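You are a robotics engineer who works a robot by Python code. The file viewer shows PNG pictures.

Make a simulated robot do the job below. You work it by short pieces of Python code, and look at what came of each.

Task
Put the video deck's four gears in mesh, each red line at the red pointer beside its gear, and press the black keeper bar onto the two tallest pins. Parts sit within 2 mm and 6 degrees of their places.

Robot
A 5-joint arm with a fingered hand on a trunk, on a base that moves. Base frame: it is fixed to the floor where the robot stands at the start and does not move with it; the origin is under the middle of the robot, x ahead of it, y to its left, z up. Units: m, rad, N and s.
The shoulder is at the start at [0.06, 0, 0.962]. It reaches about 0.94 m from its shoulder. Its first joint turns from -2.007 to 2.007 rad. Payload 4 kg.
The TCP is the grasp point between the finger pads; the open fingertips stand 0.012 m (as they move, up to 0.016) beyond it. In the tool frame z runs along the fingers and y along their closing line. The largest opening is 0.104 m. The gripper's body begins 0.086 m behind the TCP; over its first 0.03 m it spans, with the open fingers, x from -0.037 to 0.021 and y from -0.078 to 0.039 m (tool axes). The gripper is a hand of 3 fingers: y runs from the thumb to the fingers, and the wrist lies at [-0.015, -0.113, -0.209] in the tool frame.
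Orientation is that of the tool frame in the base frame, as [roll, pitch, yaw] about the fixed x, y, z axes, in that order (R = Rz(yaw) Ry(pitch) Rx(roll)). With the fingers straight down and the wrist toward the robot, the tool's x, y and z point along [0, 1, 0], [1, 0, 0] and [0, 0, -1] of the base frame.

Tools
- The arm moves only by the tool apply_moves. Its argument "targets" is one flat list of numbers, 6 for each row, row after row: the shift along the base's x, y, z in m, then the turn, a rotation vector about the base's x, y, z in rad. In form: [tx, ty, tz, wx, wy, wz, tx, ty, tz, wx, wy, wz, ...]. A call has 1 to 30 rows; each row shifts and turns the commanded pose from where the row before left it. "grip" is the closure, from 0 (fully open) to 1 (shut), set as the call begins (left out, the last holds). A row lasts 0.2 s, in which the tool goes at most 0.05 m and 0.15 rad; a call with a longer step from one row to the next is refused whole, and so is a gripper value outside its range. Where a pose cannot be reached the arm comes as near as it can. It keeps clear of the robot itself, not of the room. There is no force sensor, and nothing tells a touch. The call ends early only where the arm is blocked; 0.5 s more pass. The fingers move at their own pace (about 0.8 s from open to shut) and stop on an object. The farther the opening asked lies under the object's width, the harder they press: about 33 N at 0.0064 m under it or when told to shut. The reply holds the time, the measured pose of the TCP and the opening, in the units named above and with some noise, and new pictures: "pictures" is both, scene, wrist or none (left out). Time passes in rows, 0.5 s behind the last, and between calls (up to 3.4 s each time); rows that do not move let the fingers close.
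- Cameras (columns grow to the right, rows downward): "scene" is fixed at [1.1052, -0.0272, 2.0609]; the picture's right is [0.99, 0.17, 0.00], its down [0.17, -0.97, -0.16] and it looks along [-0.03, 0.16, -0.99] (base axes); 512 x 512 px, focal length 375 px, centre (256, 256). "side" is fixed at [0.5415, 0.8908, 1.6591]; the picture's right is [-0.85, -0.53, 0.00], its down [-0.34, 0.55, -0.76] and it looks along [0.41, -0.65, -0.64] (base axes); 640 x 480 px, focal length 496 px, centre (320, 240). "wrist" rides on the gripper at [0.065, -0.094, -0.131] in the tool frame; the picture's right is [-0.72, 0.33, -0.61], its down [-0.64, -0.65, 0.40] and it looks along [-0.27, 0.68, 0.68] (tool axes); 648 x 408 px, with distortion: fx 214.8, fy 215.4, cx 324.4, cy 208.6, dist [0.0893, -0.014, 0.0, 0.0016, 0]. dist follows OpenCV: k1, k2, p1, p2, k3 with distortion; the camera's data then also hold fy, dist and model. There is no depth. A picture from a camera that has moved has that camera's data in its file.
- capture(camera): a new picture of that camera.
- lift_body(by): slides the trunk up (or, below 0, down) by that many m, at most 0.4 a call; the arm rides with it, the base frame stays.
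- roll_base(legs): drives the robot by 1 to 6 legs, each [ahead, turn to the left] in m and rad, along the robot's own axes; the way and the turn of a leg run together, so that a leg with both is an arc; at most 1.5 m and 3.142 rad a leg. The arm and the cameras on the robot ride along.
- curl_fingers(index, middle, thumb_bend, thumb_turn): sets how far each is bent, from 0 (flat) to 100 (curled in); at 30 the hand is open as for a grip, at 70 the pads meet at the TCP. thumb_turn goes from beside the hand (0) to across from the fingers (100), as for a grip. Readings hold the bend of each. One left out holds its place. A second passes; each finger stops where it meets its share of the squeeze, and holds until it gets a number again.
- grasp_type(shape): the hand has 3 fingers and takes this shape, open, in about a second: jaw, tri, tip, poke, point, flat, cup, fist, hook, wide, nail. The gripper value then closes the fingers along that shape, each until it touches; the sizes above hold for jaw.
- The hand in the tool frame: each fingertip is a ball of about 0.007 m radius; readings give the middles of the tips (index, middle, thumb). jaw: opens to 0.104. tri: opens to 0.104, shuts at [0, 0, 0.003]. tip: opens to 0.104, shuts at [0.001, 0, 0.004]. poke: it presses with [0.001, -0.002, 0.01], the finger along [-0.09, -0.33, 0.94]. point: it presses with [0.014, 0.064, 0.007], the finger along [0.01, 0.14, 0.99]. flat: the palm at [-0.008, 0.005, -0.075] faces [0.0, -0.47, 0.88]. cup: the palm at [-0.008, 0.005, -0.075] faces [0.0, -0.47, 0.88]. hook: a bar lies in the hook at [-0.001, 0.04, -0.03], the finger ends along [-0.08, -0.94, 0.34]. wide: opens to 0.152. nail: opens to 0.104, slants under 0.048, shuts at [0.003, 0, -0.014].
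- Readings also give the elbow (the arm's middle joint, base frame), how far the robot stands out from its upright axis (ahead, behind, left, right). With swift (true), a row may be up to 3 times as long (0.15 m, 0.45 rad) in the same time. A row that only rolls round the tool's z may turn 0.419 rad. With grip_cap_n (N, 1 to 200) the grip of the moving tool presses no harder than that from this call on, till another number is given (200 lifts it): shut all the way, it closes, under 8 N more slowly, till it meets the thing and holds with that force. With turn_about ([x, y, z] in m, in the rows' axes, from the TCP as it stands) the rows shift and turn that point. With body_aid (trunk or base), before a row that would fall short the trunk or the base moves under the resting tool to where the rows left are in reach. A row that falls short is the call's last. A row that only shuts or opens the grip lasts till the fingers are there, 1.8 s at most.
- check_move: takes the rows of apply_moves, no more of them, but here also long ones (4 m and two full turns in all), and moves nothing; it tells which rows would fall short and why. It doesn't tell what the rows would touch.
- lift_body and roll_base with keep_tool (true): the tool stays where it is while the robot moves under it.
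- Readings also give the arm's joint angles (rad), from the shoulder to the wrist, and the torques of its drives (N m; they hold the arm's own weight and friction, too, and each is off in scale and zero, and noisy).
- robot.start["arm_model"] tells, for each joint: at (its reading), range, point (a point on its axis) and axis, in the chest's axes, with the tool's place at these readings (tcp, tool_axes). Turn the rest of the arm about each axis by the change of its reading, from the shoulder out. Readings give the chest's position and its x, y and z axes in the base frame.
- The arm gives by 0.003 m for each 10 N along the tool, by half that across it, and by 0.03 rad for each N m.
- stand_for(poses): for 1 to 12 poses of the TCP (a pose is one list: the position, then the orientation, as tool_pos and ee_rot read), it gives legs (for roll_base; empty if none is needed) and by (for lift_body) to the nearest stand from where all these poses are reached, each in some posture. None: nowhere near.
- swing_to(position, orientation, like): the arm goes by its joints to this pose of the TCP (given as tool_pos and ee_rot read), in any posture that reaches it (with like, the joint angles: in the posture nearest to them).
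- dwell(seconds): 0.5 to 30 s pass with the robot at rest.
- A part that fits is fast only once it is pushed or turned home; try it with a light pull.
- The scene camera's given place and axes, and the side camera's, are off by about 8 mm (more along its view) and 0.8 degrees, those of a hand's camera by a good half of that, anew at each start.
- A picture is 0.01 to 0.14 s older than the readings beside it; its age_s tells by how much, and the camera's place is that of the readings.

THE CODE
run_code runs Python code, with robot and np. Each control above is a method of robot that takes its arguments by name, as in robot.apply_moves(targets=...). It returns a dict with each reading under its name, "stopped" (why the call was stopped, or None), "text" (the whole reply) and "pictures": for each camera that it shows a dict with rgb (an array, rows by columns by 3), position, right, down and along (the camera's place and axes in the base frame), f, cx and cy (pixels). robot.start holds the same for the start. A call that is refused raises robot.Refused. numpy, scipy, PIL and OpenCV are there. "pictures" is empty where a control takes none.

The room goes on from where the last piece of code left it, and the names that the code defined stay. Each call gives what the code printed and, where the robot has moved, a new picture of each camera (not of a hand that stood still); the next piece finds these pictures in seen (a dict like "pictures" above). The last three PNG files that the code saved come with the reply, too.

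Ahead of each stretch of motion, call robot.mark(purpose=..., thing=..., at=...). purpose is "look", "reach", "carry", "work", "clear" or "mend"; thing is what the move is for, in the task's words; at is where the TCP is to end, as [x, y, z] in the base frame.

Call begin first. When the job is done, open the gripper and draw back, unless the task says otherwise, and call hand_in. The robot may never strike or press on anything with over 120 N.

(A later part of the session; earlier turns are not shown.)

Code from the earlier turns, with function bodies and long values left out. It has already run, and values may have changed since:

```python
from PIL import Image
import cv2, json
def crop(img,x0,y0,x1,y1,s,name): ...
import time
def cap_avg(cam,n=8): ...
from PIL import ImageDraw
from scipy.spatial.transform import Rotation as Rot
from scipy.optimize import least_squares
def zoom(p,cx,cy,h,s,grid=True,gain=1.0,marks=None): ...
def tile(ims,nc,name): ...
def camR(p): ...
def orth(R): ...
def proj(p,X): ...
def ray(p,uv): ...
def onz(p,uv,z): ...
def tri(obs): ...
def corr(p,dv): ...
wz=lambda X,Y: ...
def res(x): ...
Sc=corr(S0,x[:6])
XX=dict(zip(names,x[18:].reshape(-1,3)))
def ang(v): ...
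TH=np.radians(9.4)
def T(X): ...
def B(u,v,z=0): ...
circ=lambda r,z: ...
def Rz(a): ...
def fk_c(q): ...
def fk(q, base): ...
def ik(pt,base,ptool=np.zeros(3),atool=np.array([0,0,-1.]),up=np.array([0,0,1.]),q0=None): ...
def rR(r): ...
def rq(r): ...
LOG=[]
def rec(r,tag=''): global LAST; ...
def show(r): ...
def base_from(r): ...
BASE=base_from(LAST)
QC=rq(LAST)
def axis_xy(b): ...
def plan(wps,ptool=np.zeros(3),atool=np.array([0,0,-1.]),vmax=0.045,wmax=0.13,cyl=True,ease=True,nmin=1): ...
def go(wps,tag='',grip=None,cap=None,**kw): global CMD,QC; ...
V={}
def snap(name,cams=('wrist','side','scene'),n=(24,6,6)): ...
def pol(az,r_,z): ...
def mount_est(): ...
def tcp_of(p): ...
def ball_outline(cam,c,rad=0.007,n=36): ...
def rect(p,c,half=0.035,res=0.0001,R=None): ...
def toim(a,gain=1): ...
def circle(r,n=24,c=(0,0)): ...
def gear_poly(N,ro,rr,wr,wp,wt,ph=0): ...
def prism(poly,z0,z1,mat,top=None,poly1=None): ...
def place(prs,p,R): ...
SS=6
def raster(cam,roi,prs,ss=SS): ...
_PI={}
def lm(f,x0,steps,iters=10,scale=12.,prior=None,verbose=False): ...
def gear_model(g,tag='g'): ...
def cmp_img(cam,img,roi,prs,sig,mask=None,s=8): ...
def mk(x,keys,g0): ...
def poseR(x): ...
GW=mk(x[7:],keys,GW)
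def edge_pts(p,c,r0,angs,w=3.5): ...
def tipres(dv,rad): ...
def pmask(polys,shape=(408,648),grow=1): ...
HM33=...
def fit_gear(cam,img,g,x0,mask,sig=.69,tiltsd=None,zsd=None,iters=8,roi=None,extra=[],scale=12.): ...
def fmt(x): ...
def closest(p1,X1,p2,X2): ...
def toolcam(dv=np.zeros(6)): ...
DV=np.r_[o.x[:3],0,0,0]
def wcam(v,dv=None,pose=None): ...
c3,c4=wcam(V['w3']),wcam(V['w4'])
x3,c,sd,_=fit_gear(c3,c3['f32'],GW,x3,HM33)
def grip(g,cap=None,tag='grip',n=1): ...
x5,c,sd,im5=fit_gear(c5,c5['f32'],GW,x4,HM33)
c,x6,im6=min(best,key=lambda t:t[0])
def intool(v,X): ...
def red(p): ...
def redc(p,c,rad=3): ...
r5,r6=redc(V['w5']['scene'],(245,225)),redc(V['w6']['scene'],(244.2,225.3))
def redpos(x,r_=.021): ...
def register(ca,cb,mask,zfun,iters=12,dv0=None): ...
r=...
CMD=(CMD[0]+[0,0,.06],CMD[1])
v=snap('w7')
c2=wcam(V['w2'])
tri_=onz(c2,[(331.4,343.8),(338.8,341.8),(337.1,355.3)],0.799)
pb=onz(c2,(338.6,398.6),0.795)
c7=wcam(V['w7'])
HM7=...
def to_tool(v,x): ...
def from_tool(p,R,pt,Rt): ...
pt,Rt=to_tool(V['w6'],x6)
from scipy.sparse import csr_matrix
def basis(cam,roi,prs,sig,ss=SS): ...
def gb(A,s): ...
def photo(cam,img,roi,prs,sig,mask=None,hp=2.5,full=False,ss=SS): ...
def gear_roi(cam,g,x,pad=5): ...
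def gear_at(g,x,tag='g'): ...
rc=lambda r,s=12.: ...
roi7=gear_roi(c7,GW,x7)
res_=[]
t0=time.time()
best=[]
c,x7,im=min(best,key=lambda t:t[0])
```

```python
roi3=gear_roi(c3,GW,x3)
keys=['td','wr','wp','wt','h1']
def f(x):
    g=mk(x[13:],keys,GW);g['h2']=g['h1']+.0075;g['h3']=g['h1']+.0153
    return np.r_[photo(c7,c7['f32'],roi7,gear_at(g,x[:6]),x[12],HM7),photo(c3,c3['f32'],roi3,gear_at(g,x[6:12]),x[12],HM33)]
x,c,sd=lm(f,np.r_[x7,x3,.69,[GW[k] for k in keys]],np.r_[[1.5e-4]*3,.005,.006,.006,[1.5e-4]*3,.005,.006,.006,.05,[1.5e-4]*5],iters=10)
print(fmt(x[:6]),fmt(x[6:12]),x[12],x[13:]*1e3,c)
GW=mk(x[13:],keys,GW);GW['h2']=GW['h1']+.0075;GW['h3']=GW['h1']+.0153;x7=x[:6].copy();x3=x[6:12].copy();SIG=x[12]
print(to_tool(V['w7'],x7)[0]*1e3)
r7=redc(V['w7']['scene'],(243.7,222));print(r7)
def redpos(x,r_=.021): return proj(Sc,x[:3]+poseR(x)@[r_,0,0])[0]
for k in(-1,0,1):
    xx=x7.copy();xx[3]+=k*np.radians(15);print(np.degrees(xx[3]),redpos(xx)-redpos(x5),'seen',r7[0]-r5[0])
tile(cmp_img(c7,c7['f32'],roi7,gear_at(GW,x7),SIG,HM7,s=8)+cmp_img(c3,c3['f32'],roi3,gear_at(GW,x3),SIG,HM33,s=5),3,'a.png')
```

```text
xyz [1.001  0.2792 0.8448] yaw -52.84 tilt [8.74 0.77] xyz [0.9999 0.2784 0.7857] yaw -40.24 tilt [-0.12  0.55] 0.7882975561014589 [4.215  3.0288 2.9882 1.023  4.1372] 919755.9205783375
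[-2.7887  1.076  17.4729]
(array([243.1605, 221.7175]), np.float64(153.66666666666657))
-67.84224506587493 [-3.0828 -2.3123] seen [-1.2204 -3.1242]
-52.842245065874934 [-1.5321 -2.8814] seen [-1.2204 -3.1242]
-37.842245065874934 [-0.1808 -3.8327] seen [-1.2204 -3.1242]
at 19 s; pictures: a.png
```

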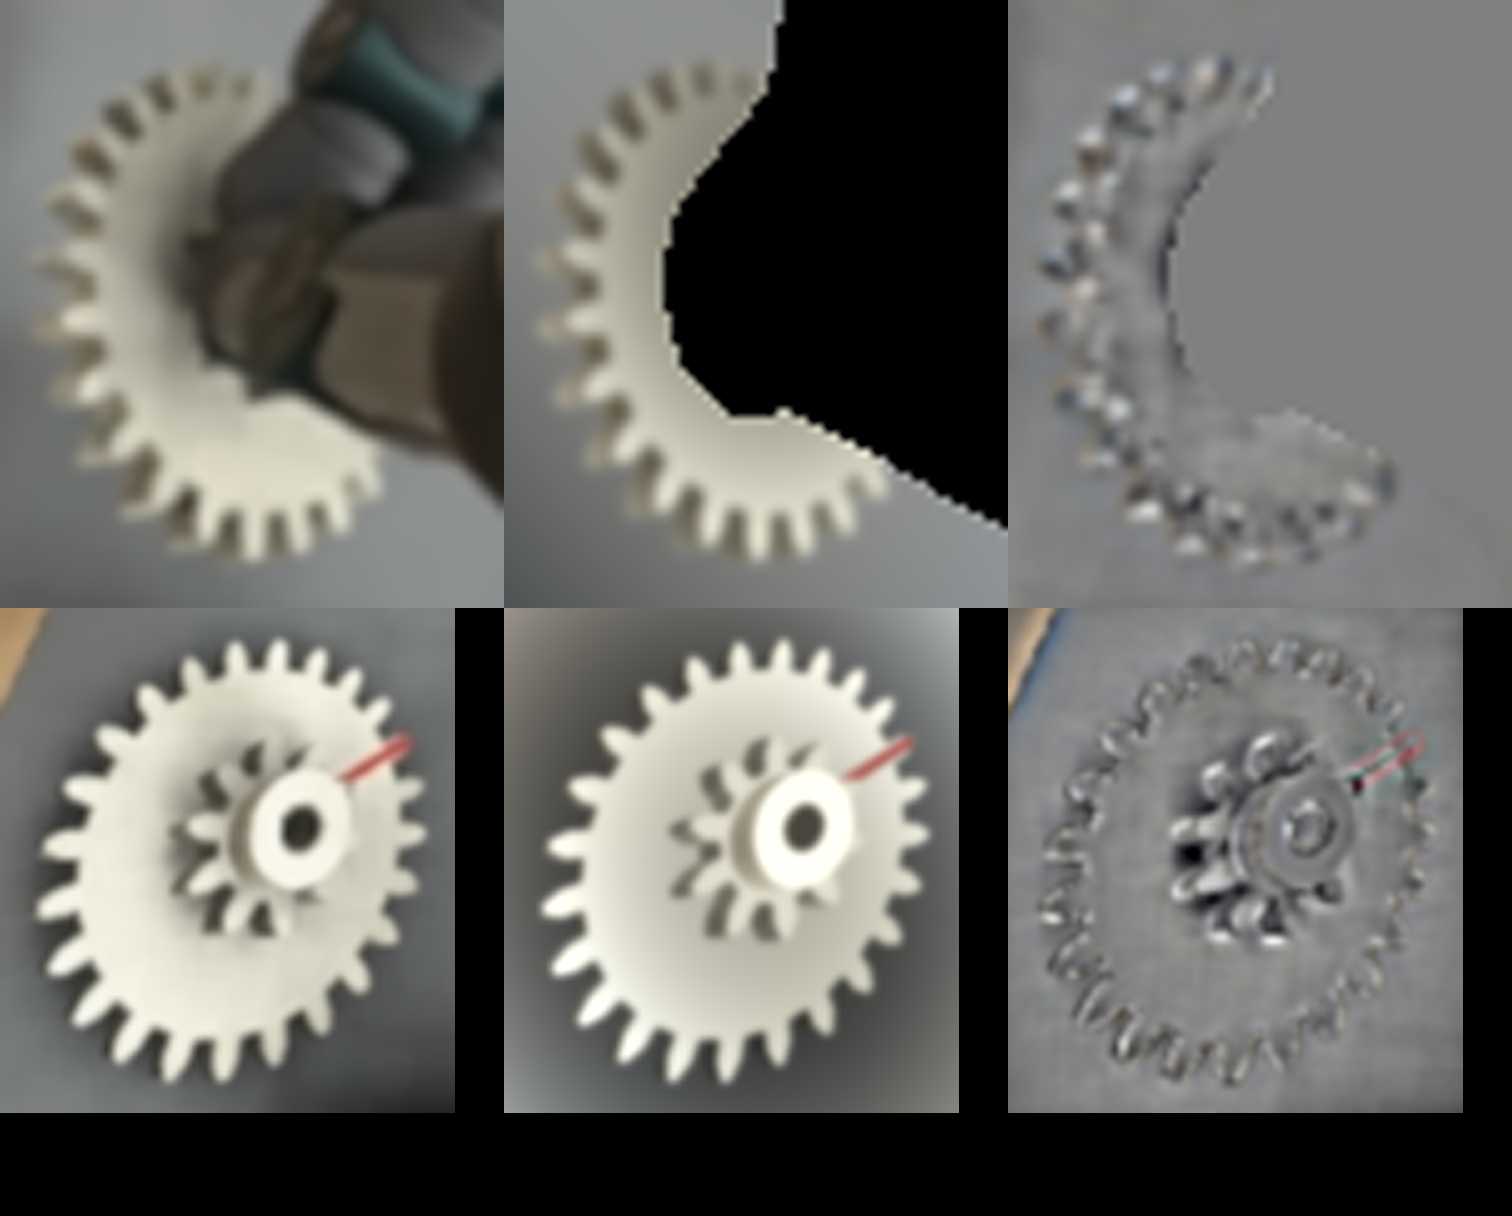

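```python
GT=to_tool(V['w7'],x7)   # gear (wheel top centre, axes) in the tool frame
def baseT(u,v,h,z=None): p=B(u,v); return np.array([p[0],p[1],np.radians(h)+TH,BASE[3] if z is None else z])
def held_yaw(b,pt,GT):
    q,p,R,e=ik(pt,b,GT[0],GT[1][:,2]); return ang((R@GT[1])[:,0]),q,e
pin1=np.array([0.9235,0.179,0.83])
for u in(-.33,-.29,-.25):
    for vv in(-.3,-.4,-.45,-.5,-.6,-.7):
        y,q,e=held_yaw(baseT(u,vv,90),pin1,GT);print(u,vv,round(y,1),q,round(e,4))
```

```text
-0.33 -0.3 4.8 [ 1.0129  0.2101  2.1793  0.0632 -0.2362] 0.0
-0.33 -0.4 13.5 [ 0.8607  0.3519  1.9711  0.1297 -0.2362] 0.0
-0.33 -0.45 17.2 [ 0.7967  0.4331  1.8438  0.1758 -0.2362] 0.0
-0.33 -0.5 20.4 [ 0.7399  0.5218  1.6991  0.2318 -0.2362] 0.0
-0.33 -0.6 25.9 [ 0.6443  0.7312  1.3388  0.3827 -0.2362] 0.0
-0.33 -0.7 30.3 [ 0.5681  1.0466  0.761   0.6452 -0.2362] 0.0
-0.29 -0.3 7.4 [ 0.9675  0.1291  2.289   0.0346 -0.2362] 0.0
-0.29 -0.4 16.3 [ 0.8114  0.2817  2.0767  0.0943 -0.2362] 0.0
-0.29 -0.45 20.0 [ 0.7472  0.3663  1.9489  0.1375 -0.2362] 0.0
-0.29 -0.5 23.3 [ 0.6909  0.4571  1.8052  0.1904 -0.2362] 0.0
-0.29 -0.6 28.6 [ 0.5975  0.6642  1.4567  0.3319 -0.2362] 0.0
-0.29 -0.7 32.8 [ 0.5242  0.9465  0.948   0.5582 -0.2362] 0.0
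-0.25 -0.3 10.4 [ 0.9152  0.048   2.3912  0.0136 -0.2362] 0.0
-0.25 -0.4 19.5 [ 0.7565  0.2146  2.1732  0.065  -0.2362] 0.0
-0.25 -0.45 23.1 [ 0.6928  0.3039  2.0438  0.105  -0.2362] 0.0
-0.25 -0.5 26.3 [ 0.6375  0.3977  1.9     0.155  -0.2362] 0.0
-0.25 -0.6 31.5 [ 0.5475  0.6054  1.5581  0.2892 -0.2362] 0.0
-0.25 -0.7 35.5 [ 0.4779  0.871   1.0871  0.4947 -0.2362] 0.0
at 19 s; pictures: none, as the robot has not moved
```

```python
from scipy.optimize import brentq
def arc_end(b,s,t):
    h=b[2]
    if abs(t)<1e-6: return np.array([b[0]+s*np.cos(h),b[1]+s*np.sin(h),h,b[3]])
    R_=s/t; return np.array([b[0]+R_*(np.sin(h+t)-np.sin(h)),b[1]-R_*(np.cos(h+t)-np.cos(h)),h+t,b[3]])
def bT(b): return np.r_[T([b[0],b[1],0])[:2],np.degrees(b[2]-TH)]
o=least_squares(lambda x:[(bT(arc_end(BASE,*x))[0]+0.29)*100,held_yaw(arc_end(BASE,*x),pin1,GT)[0]-24.5],[-.7,.15],diff_step=1e-4)
print(o.x,bT(arc_end(BASE,*o.x)))
def drive(legs,tag='drive',**kw):
    global BASE,CMD,QC
    exp=BASE
    for s,t in legs: exp=arc_end(exp,s,t)
    r=rec(robot.roll_base(legs=[[float(s),float(t)] for s,t in legs],**kw),tag); show(r)
    bf=base_from(r); ca=np.array(r['chest axes']); h=np.arctan2(ca[0][1]-ca[1][0],ca[0][0]+ca[1][1])
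    BASE=np.array([r['chest position'][0],r['chest position'][1],h,r['chest position'][2]])
    if kw.get('keep_tool'): QC=rq(r)
    CMD=fk(QC,BASE)
    print('  expected',bT(exp),'chest',bT(BASE),'from tool',bT(bf),[l for l in r['text'].split('\n') if l.split(':')[0] not in robot.start],r['fingertips'])
    return r
r=drive([o.x])
v=snap('w8')
tile([zoom(v['wrist'],305,258,45,9),zoom(V['w7']['wrist'],305,258,45,9)],2,'a.png')
```

```text
[-0.7089  0.1807] [-0.29   -0.5314 98.2073]
t 23.0 pos [1.138, -0.3188, 0.8624] T [ 0.2237 -0.5004  0.8624] rot [3.139, -0.002, 1.648] w 0.0023 stopped None
  q [1.794 0.257 2.046 0.192 0.002] tau [ -1.28 -13.05  -7.45  -0.74   0.05] base [0.6342, -0.429, 1.873] chest [0.634, -0.4316, 0.9609]
  expected [-0.29   -0.5314 98.2073] chest [-0.292  -0.5294 97.9134] from tool [-0.2923 -0.5302 97.9029] [] [[0.0055, 0.0013, 0.0019], [-0.0128, 0.012, 0.0048], [0.0009, -0.0073, 0.0032]]
at 23 s; pictures: scene, wrist, side, a.png
```

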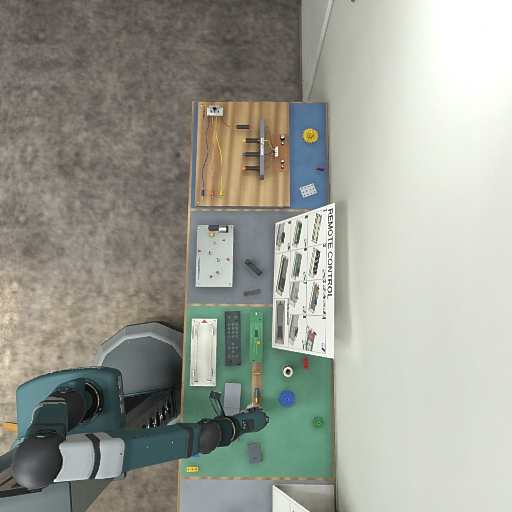

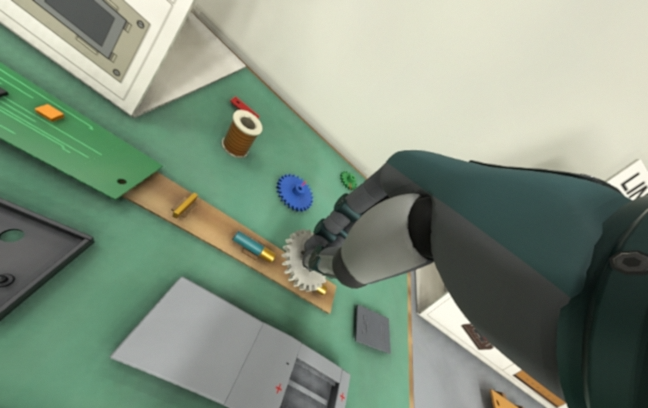

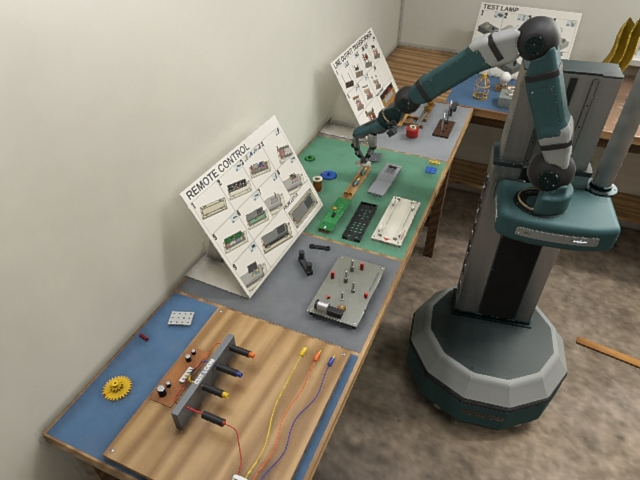

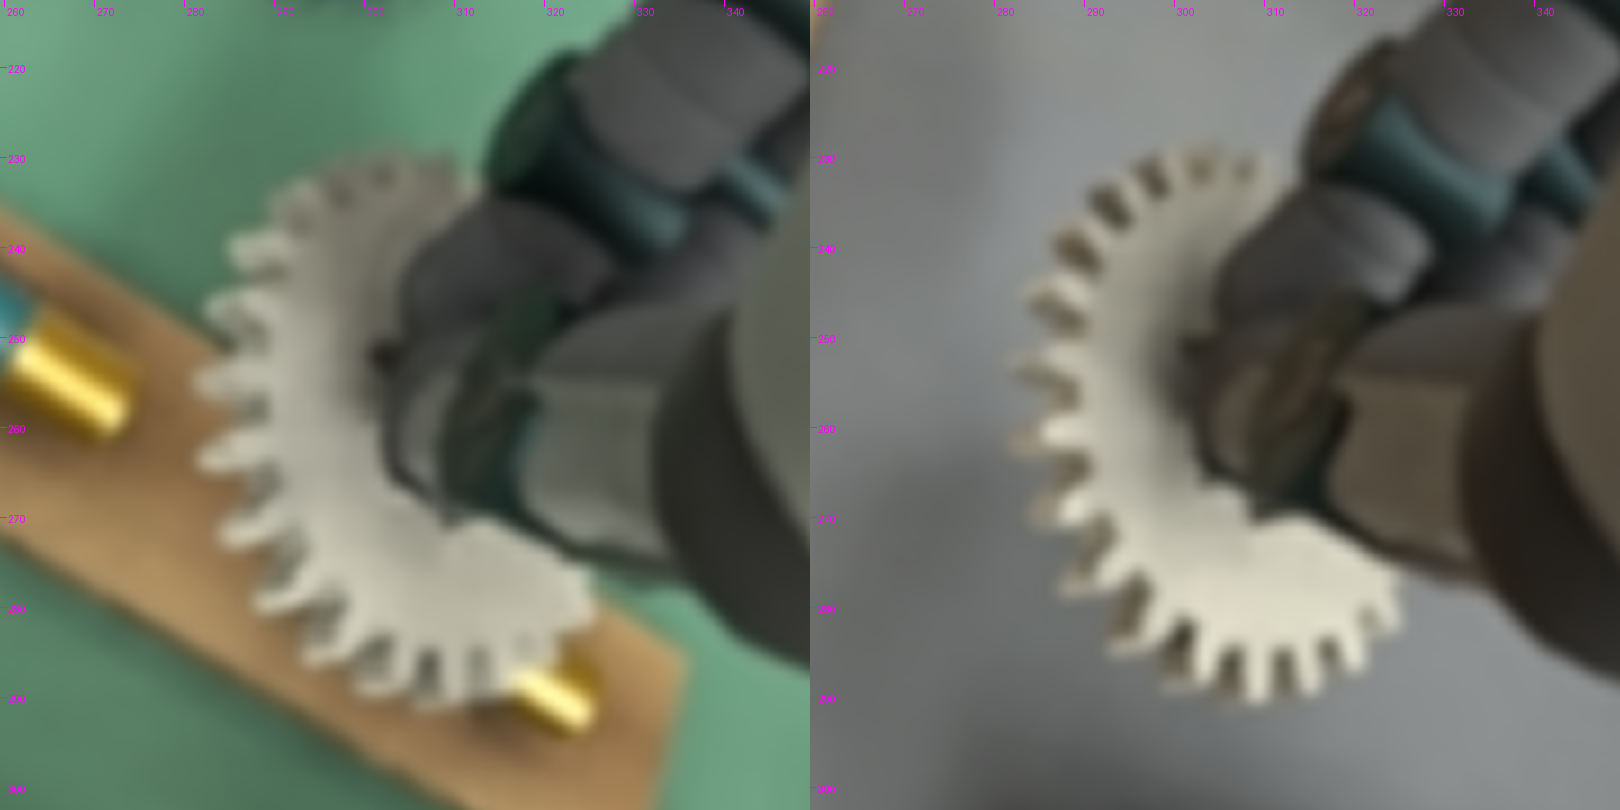

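```python
HAND=pmask([[(280,265),(285,240),(305,228),(330,195),(390,152),(420,148),(470,158),(560,172),(647,200),(647,407),(560,407),(440,275),(370,300),(345,310),(300,292)]])
deckpts=np.array([[.9235,.179,.817],[.915,.145,.827],[.946,.126,.831],[.9525,.083,.831],[.954,.192,.799],[.879,.146,.804],[.980,.133,.809],[.933,.066,.809],[.9086,.2095,.80],XX['sNW'],XX['sNE'],XX['sSW'],XX['sSE']])
def camfor(p,R): t=toolcam(DV); t['position']=p+R@t['position']; t['right'],t['down'],t['along']=camR(t)@R.T; return t
ims=[]
for uvz in[(.15,-.22,.855),(.13,-.14,.855),(.10,-.10,.855),(.04,-.09,.855),(.05,-.03,.85),(.091,.026,.828)]:
    q,p,R,e=ik(B(*uvz),BASE,GT[0],GT[1][:,2]);cm=camfor(p,R);uv=proj(cm,deckpts)
    im=toim(np.repeat(HAND[...,None],3,2)*120+60);d=ImageDraw.Draw(im)
    for i,(a,b) in enumerate(uv): d.text((a,b),'1234abcdP++++'[i],fill=(255,255,0))
    d.text((5,5),str(uvz));ims.append(im)
tile(ims,3,'a.png')
```

```text
at 23 s; pictures: a.png
```

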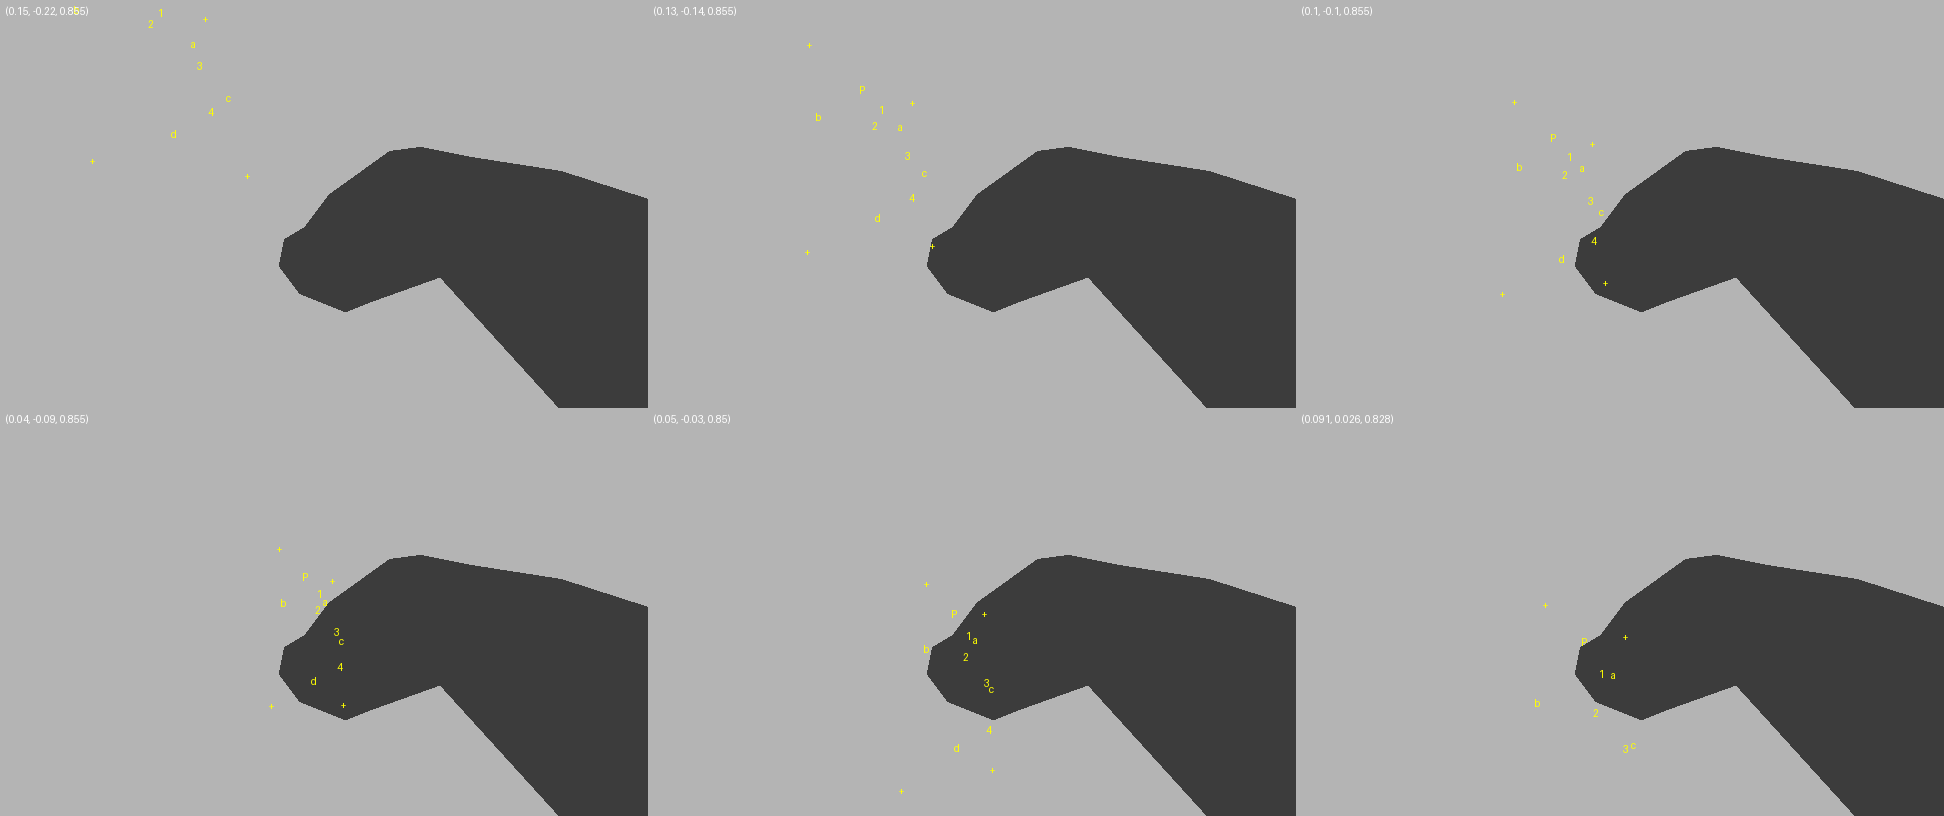

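```python
def gog(wps,tag,**kw): return go(wps,tag,ptool=GT[0],atool=GT[1][:,2],**kw)
r=gog([B(.205,-.32,.86),B(.175,-.14,.853)],'w9',cyl=False,vmax=.04);v9=snap('w9');print(r['fingertips'])
r=gog([B(.148,-.03,.85)],'w10',cyl=False,vmax=.03);v10=snap('w10');print(r['fingertips'])
Image.fromarray(v9['wrist']['rgb'][0:330,0:400]).resize((1600,1320),Image.BICUBIC).save('a.png')
Image.fromarray(v10['wrist']['rgb'][90:408,60:400]).resize((1360,1272),Image.BICUBIC).save('b.png')
```

```text
t 25.8 pos [1.0289, 0.0314, 0.931] T [ 0.1732 -0.1371  0.931 ] rot [3.113, 0.148, 2.52] w 0.001 stopped None
  q [ 1.108  0.284  1.798  0.372 -0.236] tau [ -1.19 -13.92  -8.45  -0.73   0.05] base [0.634, -0.4285, 1.873] chest [0.634, -0.4306, 0.9623]
  rows 12 err mm [ 3.0358  0.7884 61.1746] rot err deg [ 0.0202  0.0781 -0.1771]
   ["joints allow a turn about the tool's z of: [0.0, 0.0]"]
[[0.0051, 0.0, 0.0023], [-0.0128, 0.012, 0.0048], [0.0003, -0.0066, 0.0025]]
t 27.3 pos [0.9826, 0.1341, 0.9278] T [ 0.1443 -0.0282  0.9278] rot [3.111, 0.151, 2.69] w 0.001 stopped None
  q [ 0.937  0.415  1.616  0.419 -0.236] tau [ -1.26 -17.19  -8.5   -0.8    0.06] base [0.634, -0.4285, 1.873] chest [0.634, -0.4305, 0.9623]
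  rows 5 err mm [ 1.5691  0.2912 60.9746] rot err deg [ 0.0339 -0.1236 -0.1269]
   ["joints allow a turn about the tool's z of: [0.0, 0.0]"]
[[0.0051, 0.0, 0.0023], [-0.0128, 0.012, 0.0048], [0.0003, -0.0066, 0.0025]]
at 27 s; pictures: scene, wrist, side, a.png, b.png
```

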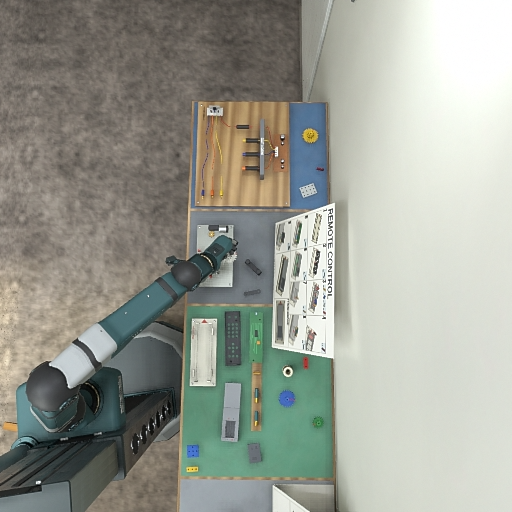

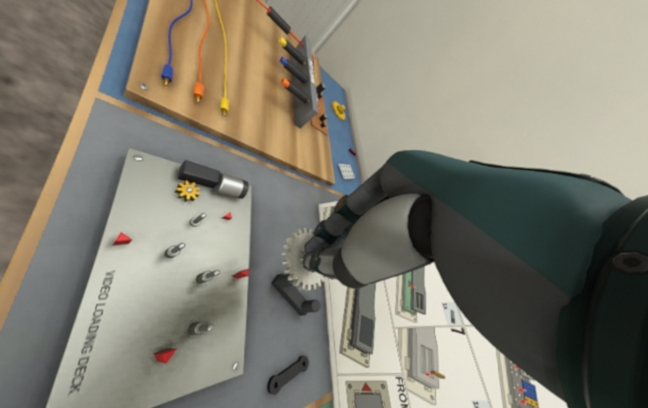

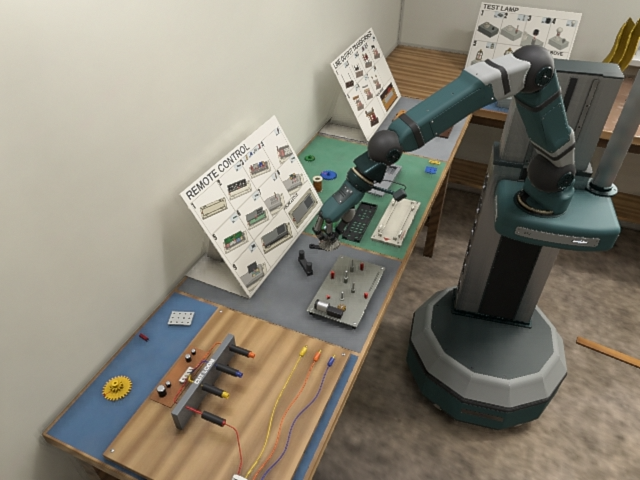

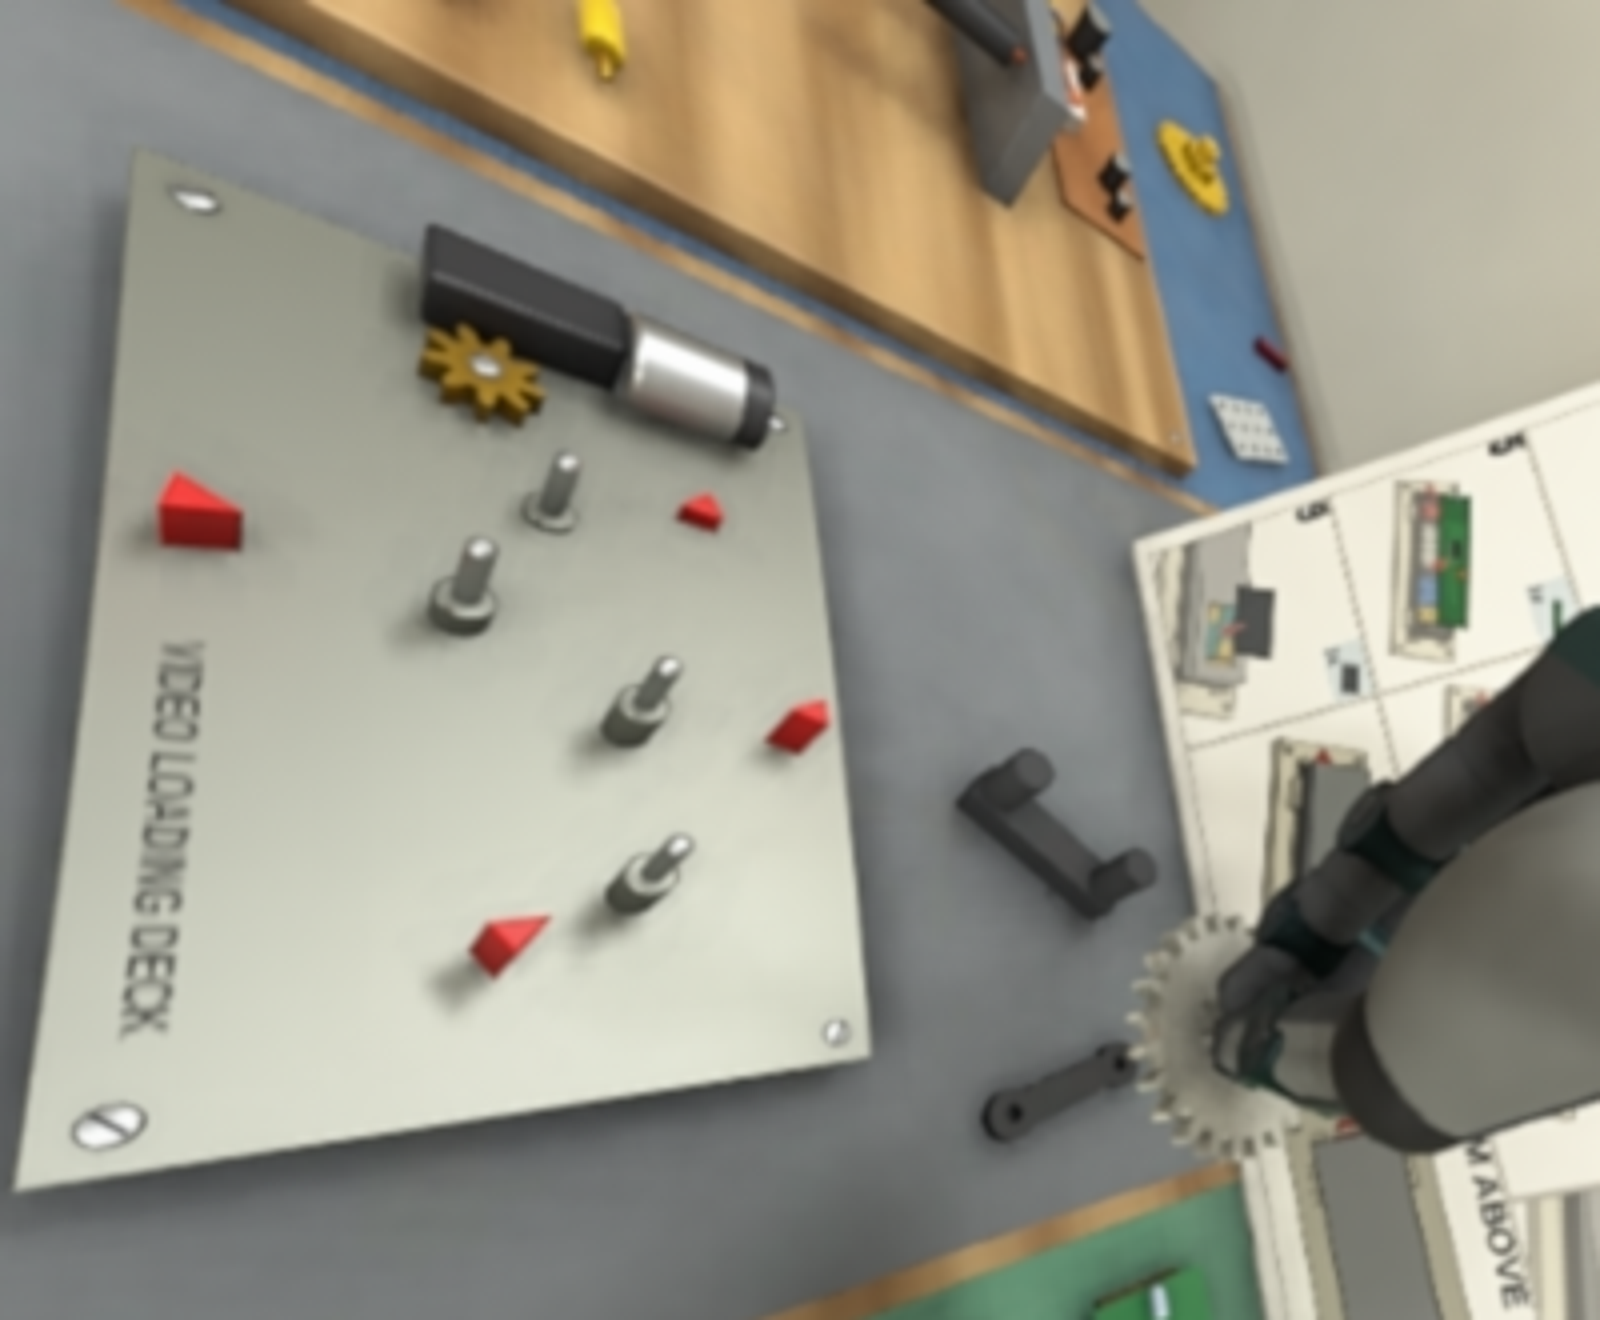

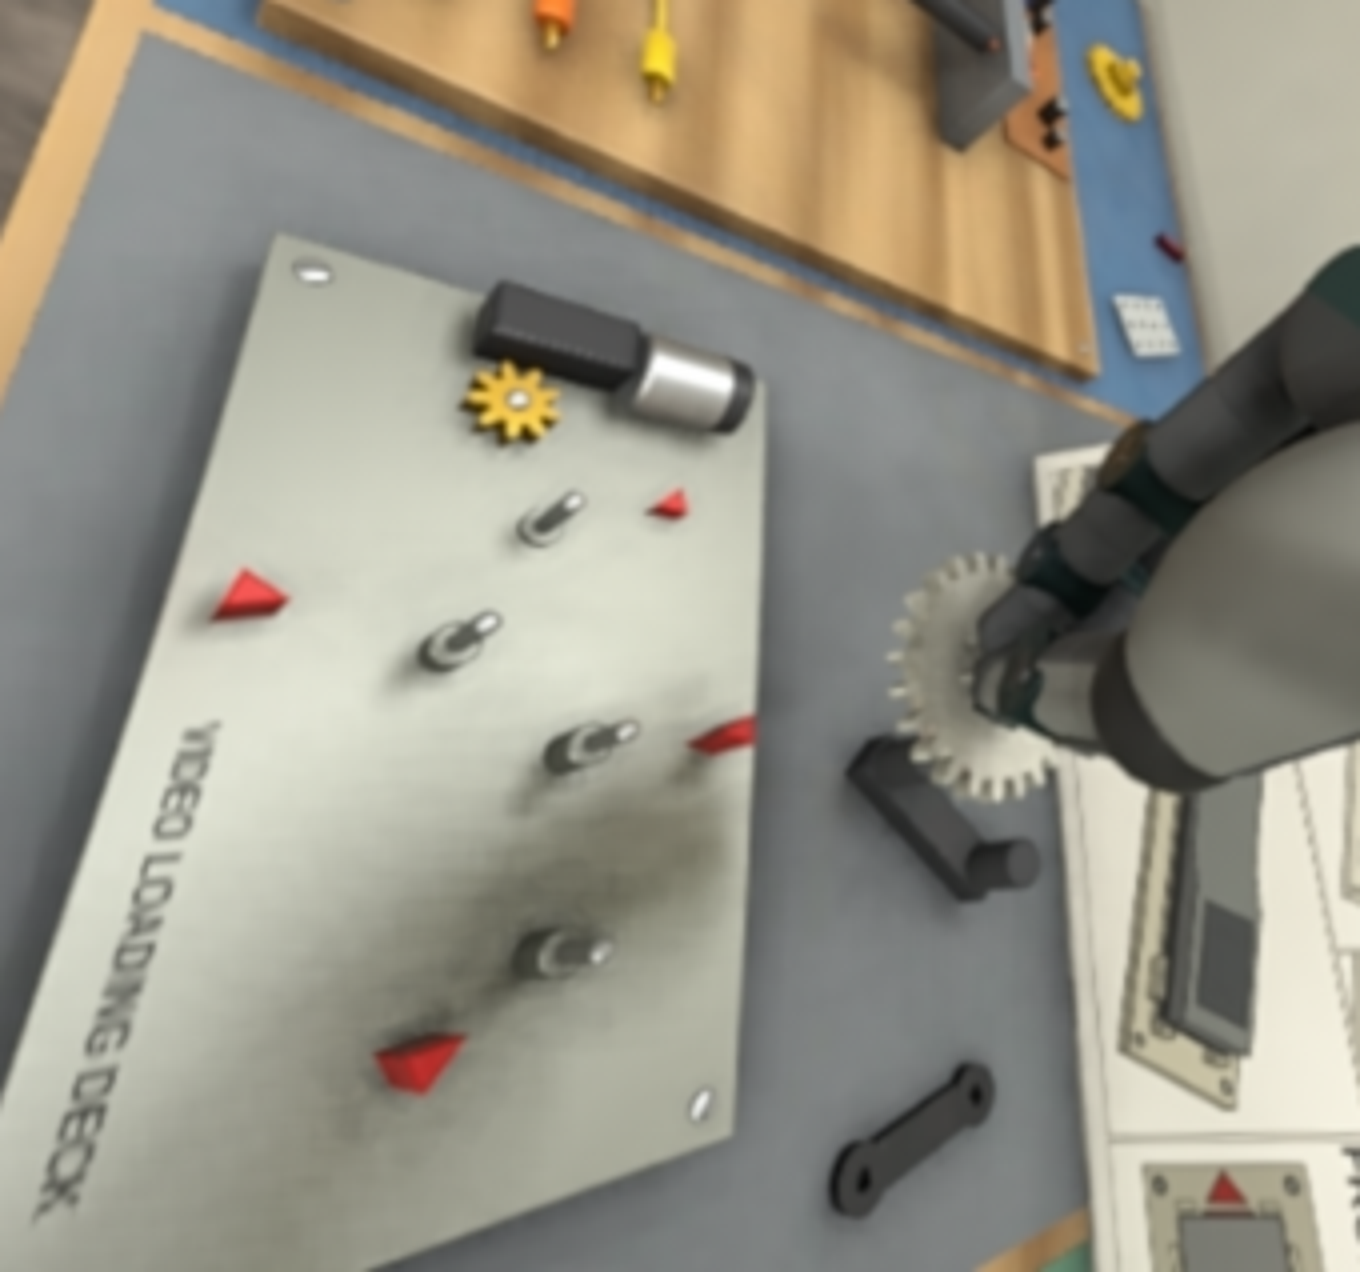

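```python
def resync(r=None):
    global CMD,QC
    r=LAST if r is None else r
    QC=rq(r); CMD=fk(QC,BASE)
def meanbase(n):
    ch=np.array([l['chest position'] for t,l in LOG[-n:]]); bf=np.array([base_from(l) for t,l in LOG[-n:]])
    hs=[np.arctan2(np.array(l['chest axes'])[0][1]-np.array(l['chest axes'])[1][0],np.array(l['chest axes'])[0][0]+np.array(l['chest axes'])[1][1]) for t,l in LOG[-n:]]
    print(ch,hs,bf); return np.r_[ch.mean(0)[:2],np.mean(hs),ch.mean(0)[2]]
meanbase(3)
print([ (l['chest position'],l['chest axes'][0]) for t,l in LOG[:9]])
BASE=np.r_[LAST['chest position'][:2],meanbase(2)[2],LAST['chest position'][2]]
for n in('w8','w9','w10'): V[n]['base']=BASE.copy()
resync()
c9,c10=wcam(V['w9']),wcam(V['w10'])
A9=lambda X,Y:(X/4-.375,Y/4-.375);A10=lambda X,Y:(60+X/4-.375,90+Y/4-.375)
F={'t1':((567,462),(575,499)),'t2':((481,548),(488,622)),'t3':((668,665),(627,731)),'t4':((679,845),(600,950)),
'c1':((550,510),(540,526)),'c2':((464,598),(455,645)),'c3':((643,703),(583,746)),'c4':((652,876),(553,950)),
'a0':((677,514),(655,507)),'a1':((706,492),(682,488)),'a2':((724,510),(689,509)),'b0':((242,512),(288,598)),'b1':((178,471),(245,568)),'b2':((161,508),(226,600)),
'cc0':((783,724),(718,733)),'cc1':((823,699),(755,716)),'cc2':((830,722),(756,742)),'d0':((553,915),(466,1035)),'d1':((484,922),(401,1047)),'d2':((508,947),(436,1070)),
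'pin':((487,368),(518,400)),'NW':((135,148),(278,234)),'NE':((800,412),(765,380)),'SE':((872,1056),(733,1135))}
FX={}
for k,(a,b) in F.items(): FX[k],e=tri([(c9,A9(*a)),(c10,A10(*b))]);print(k,FX[k],e)
print(onz(c9,A9(15,1192),FX['SE'][2]))
```

```text
[[ 0.634  -0.4316  0.9609]
 [ 0.634  -0.4306  0.9623]
 [ 0.634  -0.4305  0.9623]] [np.float64(1.8729713069623042), np.float64(1.8726551445733828), np.float64(1.8726551445733828)] [[ 0.6339 -0.4325  1.8728  0.9621]
 [ 0.6339 -0.4315  1.8735  0.9626]
 [ 0.634  -0.4312  1.8728  0.9618]]
[([0.4842, 0.2579, 0.9625], [-0.1255, 0.9921, -0.0001]), ([0.4843, 0.2577, 0.9625], [-0.1258, 0.9921, 0.0]), ([0.484, 0.2578, 0.9625], [-0.1258, 0.9921, -0.0001]), ([0.4842, 0.2577, 0.9625], [-0.1258, 0.9921, 0.0001]), ([0.4842, 0.2577, 0.9625], [-0.1258, 0.9921, 0.0]), ([0.4842, 0.2577, 0.9625], [-0.1258, 0.9921, 0.0]), ([0.4842, 0.2577, 0.9626], [-0.1258, 0.9921, 0.0]), ([0.4844, 0.2577, 0.9625], [-0.1258, 0.9921, 0.0]), ([0.634, -0.4316, 0.9609], [-0.2976, 0.9547, 0.0006])]
[[ 0.634  -0.4306  0.9623]
 [ 0.634  -0.4305  0.9623]] [np.float64(1.8726551445733828), np.float64(1.8726551445733828)] [[ 0.6339 -0.4315  1.8735  0.9626]
 [ 0.634  -0.4312  1.8728  0.9618]]
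t1 [0.924  0.1833 0.8166] [array([ 2.09, -0.26]), array([-1.83,  0.42])]
t2 [0.9132 0.1464 0.8254] [array([ 1.83, -0.2 ]), array([-1.62,  0.42])]
t3 [0.9444 0.1263 0.8335] [array([ 1.34, -0.3 ]), array([-1.27,  0.45])]
t4 [0.9512 0.0842 0.8321] [array([ 0.98, -0.29]), array([-0.98,  0.47])]
c1 [0.9238 0.1824 0.7963] [array([ 1.33, -0.16]), array([-1.18,  0.26])]
c2 [0.9132 0.1459 0.8042] [array([ 1.75, -0.22]), array([-1.56,  0.41])]
c3 [0.9443 0.1264 0.8116] [array([ 0.47, -0.1 ]), array([-0.44,  0.15])]
c4 [0.9519 0.0848 0.8068] [array([ 0.16, -0.05]), array([-0.16,  0.07])]
a0 [0.9491 0.1961 0.7975] [array([ 2.41, -0.52]), array([-2.19,  0.61])]
a1 [0.9532 0.2018 0.804 ] [array([ 1.98, -0.43]), array([-1.8 ,  0.49])]
a2 [0.9564 0.1955 0.8065] [array([ 1.1 , -0.23]), array([-1.01,  0.26])]
b0 [0.8825 0.1487 0.8079] [array([ 1.96, -0.06]), array([-1.67,  0.32])]
b1 [0.8745 0.1527 0.8089] [array([ 2.1, -0. ]), array([-1.77,  0.29])]
b2 [0.874  0.1469 0.8042] [array([ 2.96, -0.06]), array([-2.51,  0.47])]
cc0 [0.976  0.1334 0.8086] [array([ 2.4 , -0.79]), array([-2.35,  0.96])]
cc1 [0.9807 0.1371 0.8201] [array([ 1.53, -0.49]), array([-1.5 ,  0.58])]
cc2 [0.9828 0.1308 0.8196] [array([ 1.3 , -0.42]), array([-1.29,  0.51])]
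d0 [0.9358 0.0707 0.8173] [array([ 1.37, -0.41]), array([-1.37,  0.7 ])]
d1 [0.9268 0.0694 0.8129] [array([ 1.63, -0.47]), array([-1.63,  0.82])]
d2 [0.9319 0.0648 0.8153] [array([ 3.86, -1.28]), array([-3.87,  2.15])]
pin [0.9083 0.2124 0.8021] [array([ 1.76, -0.1 ]), array([-1.49,  0.23])]
NW [0.8535 0.2387 0.7911] [array([2.86, 0.3 ]), array([-2.24, -0.  ])]
NE [0.977  0.2583 0.7919] [array([ 1.41, -0.38]), array([-1.3 ,  0.35])]
SE [1.0081 0.0451 0.7973] [array([ 0.88, -0.43]), array([-0.96,  0.6 ])]
[0.8847 0.0255 0.7973]
at 27 s; pictures: none, as the robot has not moved
```

```python
p,rs,ims=cap_avg('wrist',24)
print(rs[0].keys(),rs[0]['pictures']['wrist']['age_s'],rs[-1]['pictures']['wrist']['age_s'],V['w10']['wrist']['age_s'],V['w9']['wrist']['age_s'],seen['wrist'].get('age_s'))
print(p['position'],V['w10']['wrist']['position'],seen['wrist']['position'])
g=lambda a:a.mean(2).astype(np.float32)[130:400,60:260]
print(cv2.phaseCorrelate(g(p['f32']),g(V['w10']['wrist']['f32'])),np.abs(p['f32']-V['w10']['wrist']['f32']).mean())
for n in('w9','w10'):
    print(n,tcp_of(V[n]['wrist'])[0],V[n]['read']['tool_pos'],fk(rq(V[n]['read']),BASE)[0],np.degrees(Rot.from_matrix(tcp_of(V[n]['wrist'])[1]@fk(rq(V[n]['read']),BASE)[1].T).as_rotvec()))
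```

```text
dict_keys(['stopped', 'text', 'taken', 'pictures']) 0.133 0.133 0.133 0.129 0.133
[0.8639 0.0831 1.0445] [0.8639 0.0831 1.0445] [0.8639 0.0831 1.0445]
((0.004230785171046136, -7.910813198463984e-05), 1.0027383483957362) 1.840191728697652
w9 [1.0291 0.0321 0.931 ] [1.0289, 0.0314, 0.931] [1.0294 0.032  0.9307] [ 0.0689 -0.0603  0.1256]
w10 [0.9817 0.1348 0.9276] [0.9826, 0.1341, 0.9278] [0.9827 0.1348 0.9283] [-0.1155  0.0107  0.0445]
at 27 s; pictures: none, as the robot has not moved
```

```python
def slm(P_,terms,free,steps,iters=6,verbose=True,scale=12.):
    """terms: (function of the dict, names it depends on, robust?)"""
    idx={k:i for i,k in enumerate(free)};n=len(free);lam=1e-4
    def ev(P_):
        rs=[f(P_) for f,_,_ in terms]; return rs,sum(rc(r,scale) if t[2] else r@r for r,t in zip(rs,terms))
    rs,c=ev(P_);st=np.array([steps(k) for k in free])
    for it in range(iters):
        Hh=np.zeros((n,n));g=np.zeros(n)
        for (f,names,rob),r in zip(terms,rs):
            ns=[k for k in names if k in idx]
            if not ns: continue
            J=[]
            for k in ns:
                a=dict(P_);a[k]+=steps(k);b=dict(P_);b[k]-=steps(k);J.append((f(a)-f(b))/2)
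            J=np.array(J).T;w=1/np.sqrt(1+(r/scale)**2) if rob else np.ones(len(r));ii=[idx[k] for k in ns]
            Hh[np.ix_(ii,ii)]+=J.T@(J*w[:,None]);g[ii]+=J.T@(w*r)
        ok=False
        for k in range(5):
            d=-np.linalg.solve(Hh+lam*np.diag(np.diag(Hh))+1e-6*np.eye(n),g);Q=dict(P_)
            for kk,i in idx.items(): Q[kk]+=d[i]*st[i]
            rn,cn=ev(Q)
            if cn<c: ok=True;break
            lam=lam*10+1e-4
        if not ok: break
        P_,rs,c=Q,rn,cn;lam/=10
        if verbose: print(it,round(c),np.abs(d).max().round(2),free[int(np.argmax(np.abs(d)))])
        if np.abs(d).max()<.1: break
    return P_,c,dict(zip(free,np.sqrt(np.diag(np.linalg.inv(Hh+1e-6*np.eye(n))))*st))
MN=['m%d'%i for i in range(6)]
def vn(n): return [n+'_%d'%i for i in range(6)]
def vpose(P_,n):
    v=V[n];p,R=v.setdefault('fk',fk(rq(v['read']),v['base']));d=np.array([P_.get(k,0.) for k in vn(n)])
    return p+d[:3],Rot.from_rotvec(d[3:]).as_matrix()@R
def vcam(P_,n): return wcam(V[n],np.array([P_[k] for k in MN]),vpose(P_,n))
# point features first
OBS={}
for k,(a,b) in F.items():
    if k in('t1','t2','t3','t4','pin','NW','NE','SE','a0','b0','b1','d0','d1'): OBS[k]={'w9':A9(*a),'w10':A10(*b)}
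OBS['sNW']={'w9':A9(194,199),'w10':A10(313,272),'w1':(301.3,297.6)}
OBS['sSE']={'w9':A9(835,1032),'w10':A10(702,1104)}
OBS['sSW']={'w9':A9(109,1126)}
OBS['a0']['w2']=(337.1,355.3);OBS['t1']['w2']=(359.5,405.5)
tile([zoom(V[n]['wrist'],355,345,70,5) for n in('w2','w4','w5','w7')],2,'a.png')
tile([zoom(V[n]['wrist'],*c_,40,8) for n,c_ in(('w2',(250,90)),('w4',(275,90)),('w7',(260,115)),('w3',(225,90)),('w9',(300,105)),('w10',(340,170)))],3,'b.png')
```

```text
at 27 s; pictures: a.png, b.png
```

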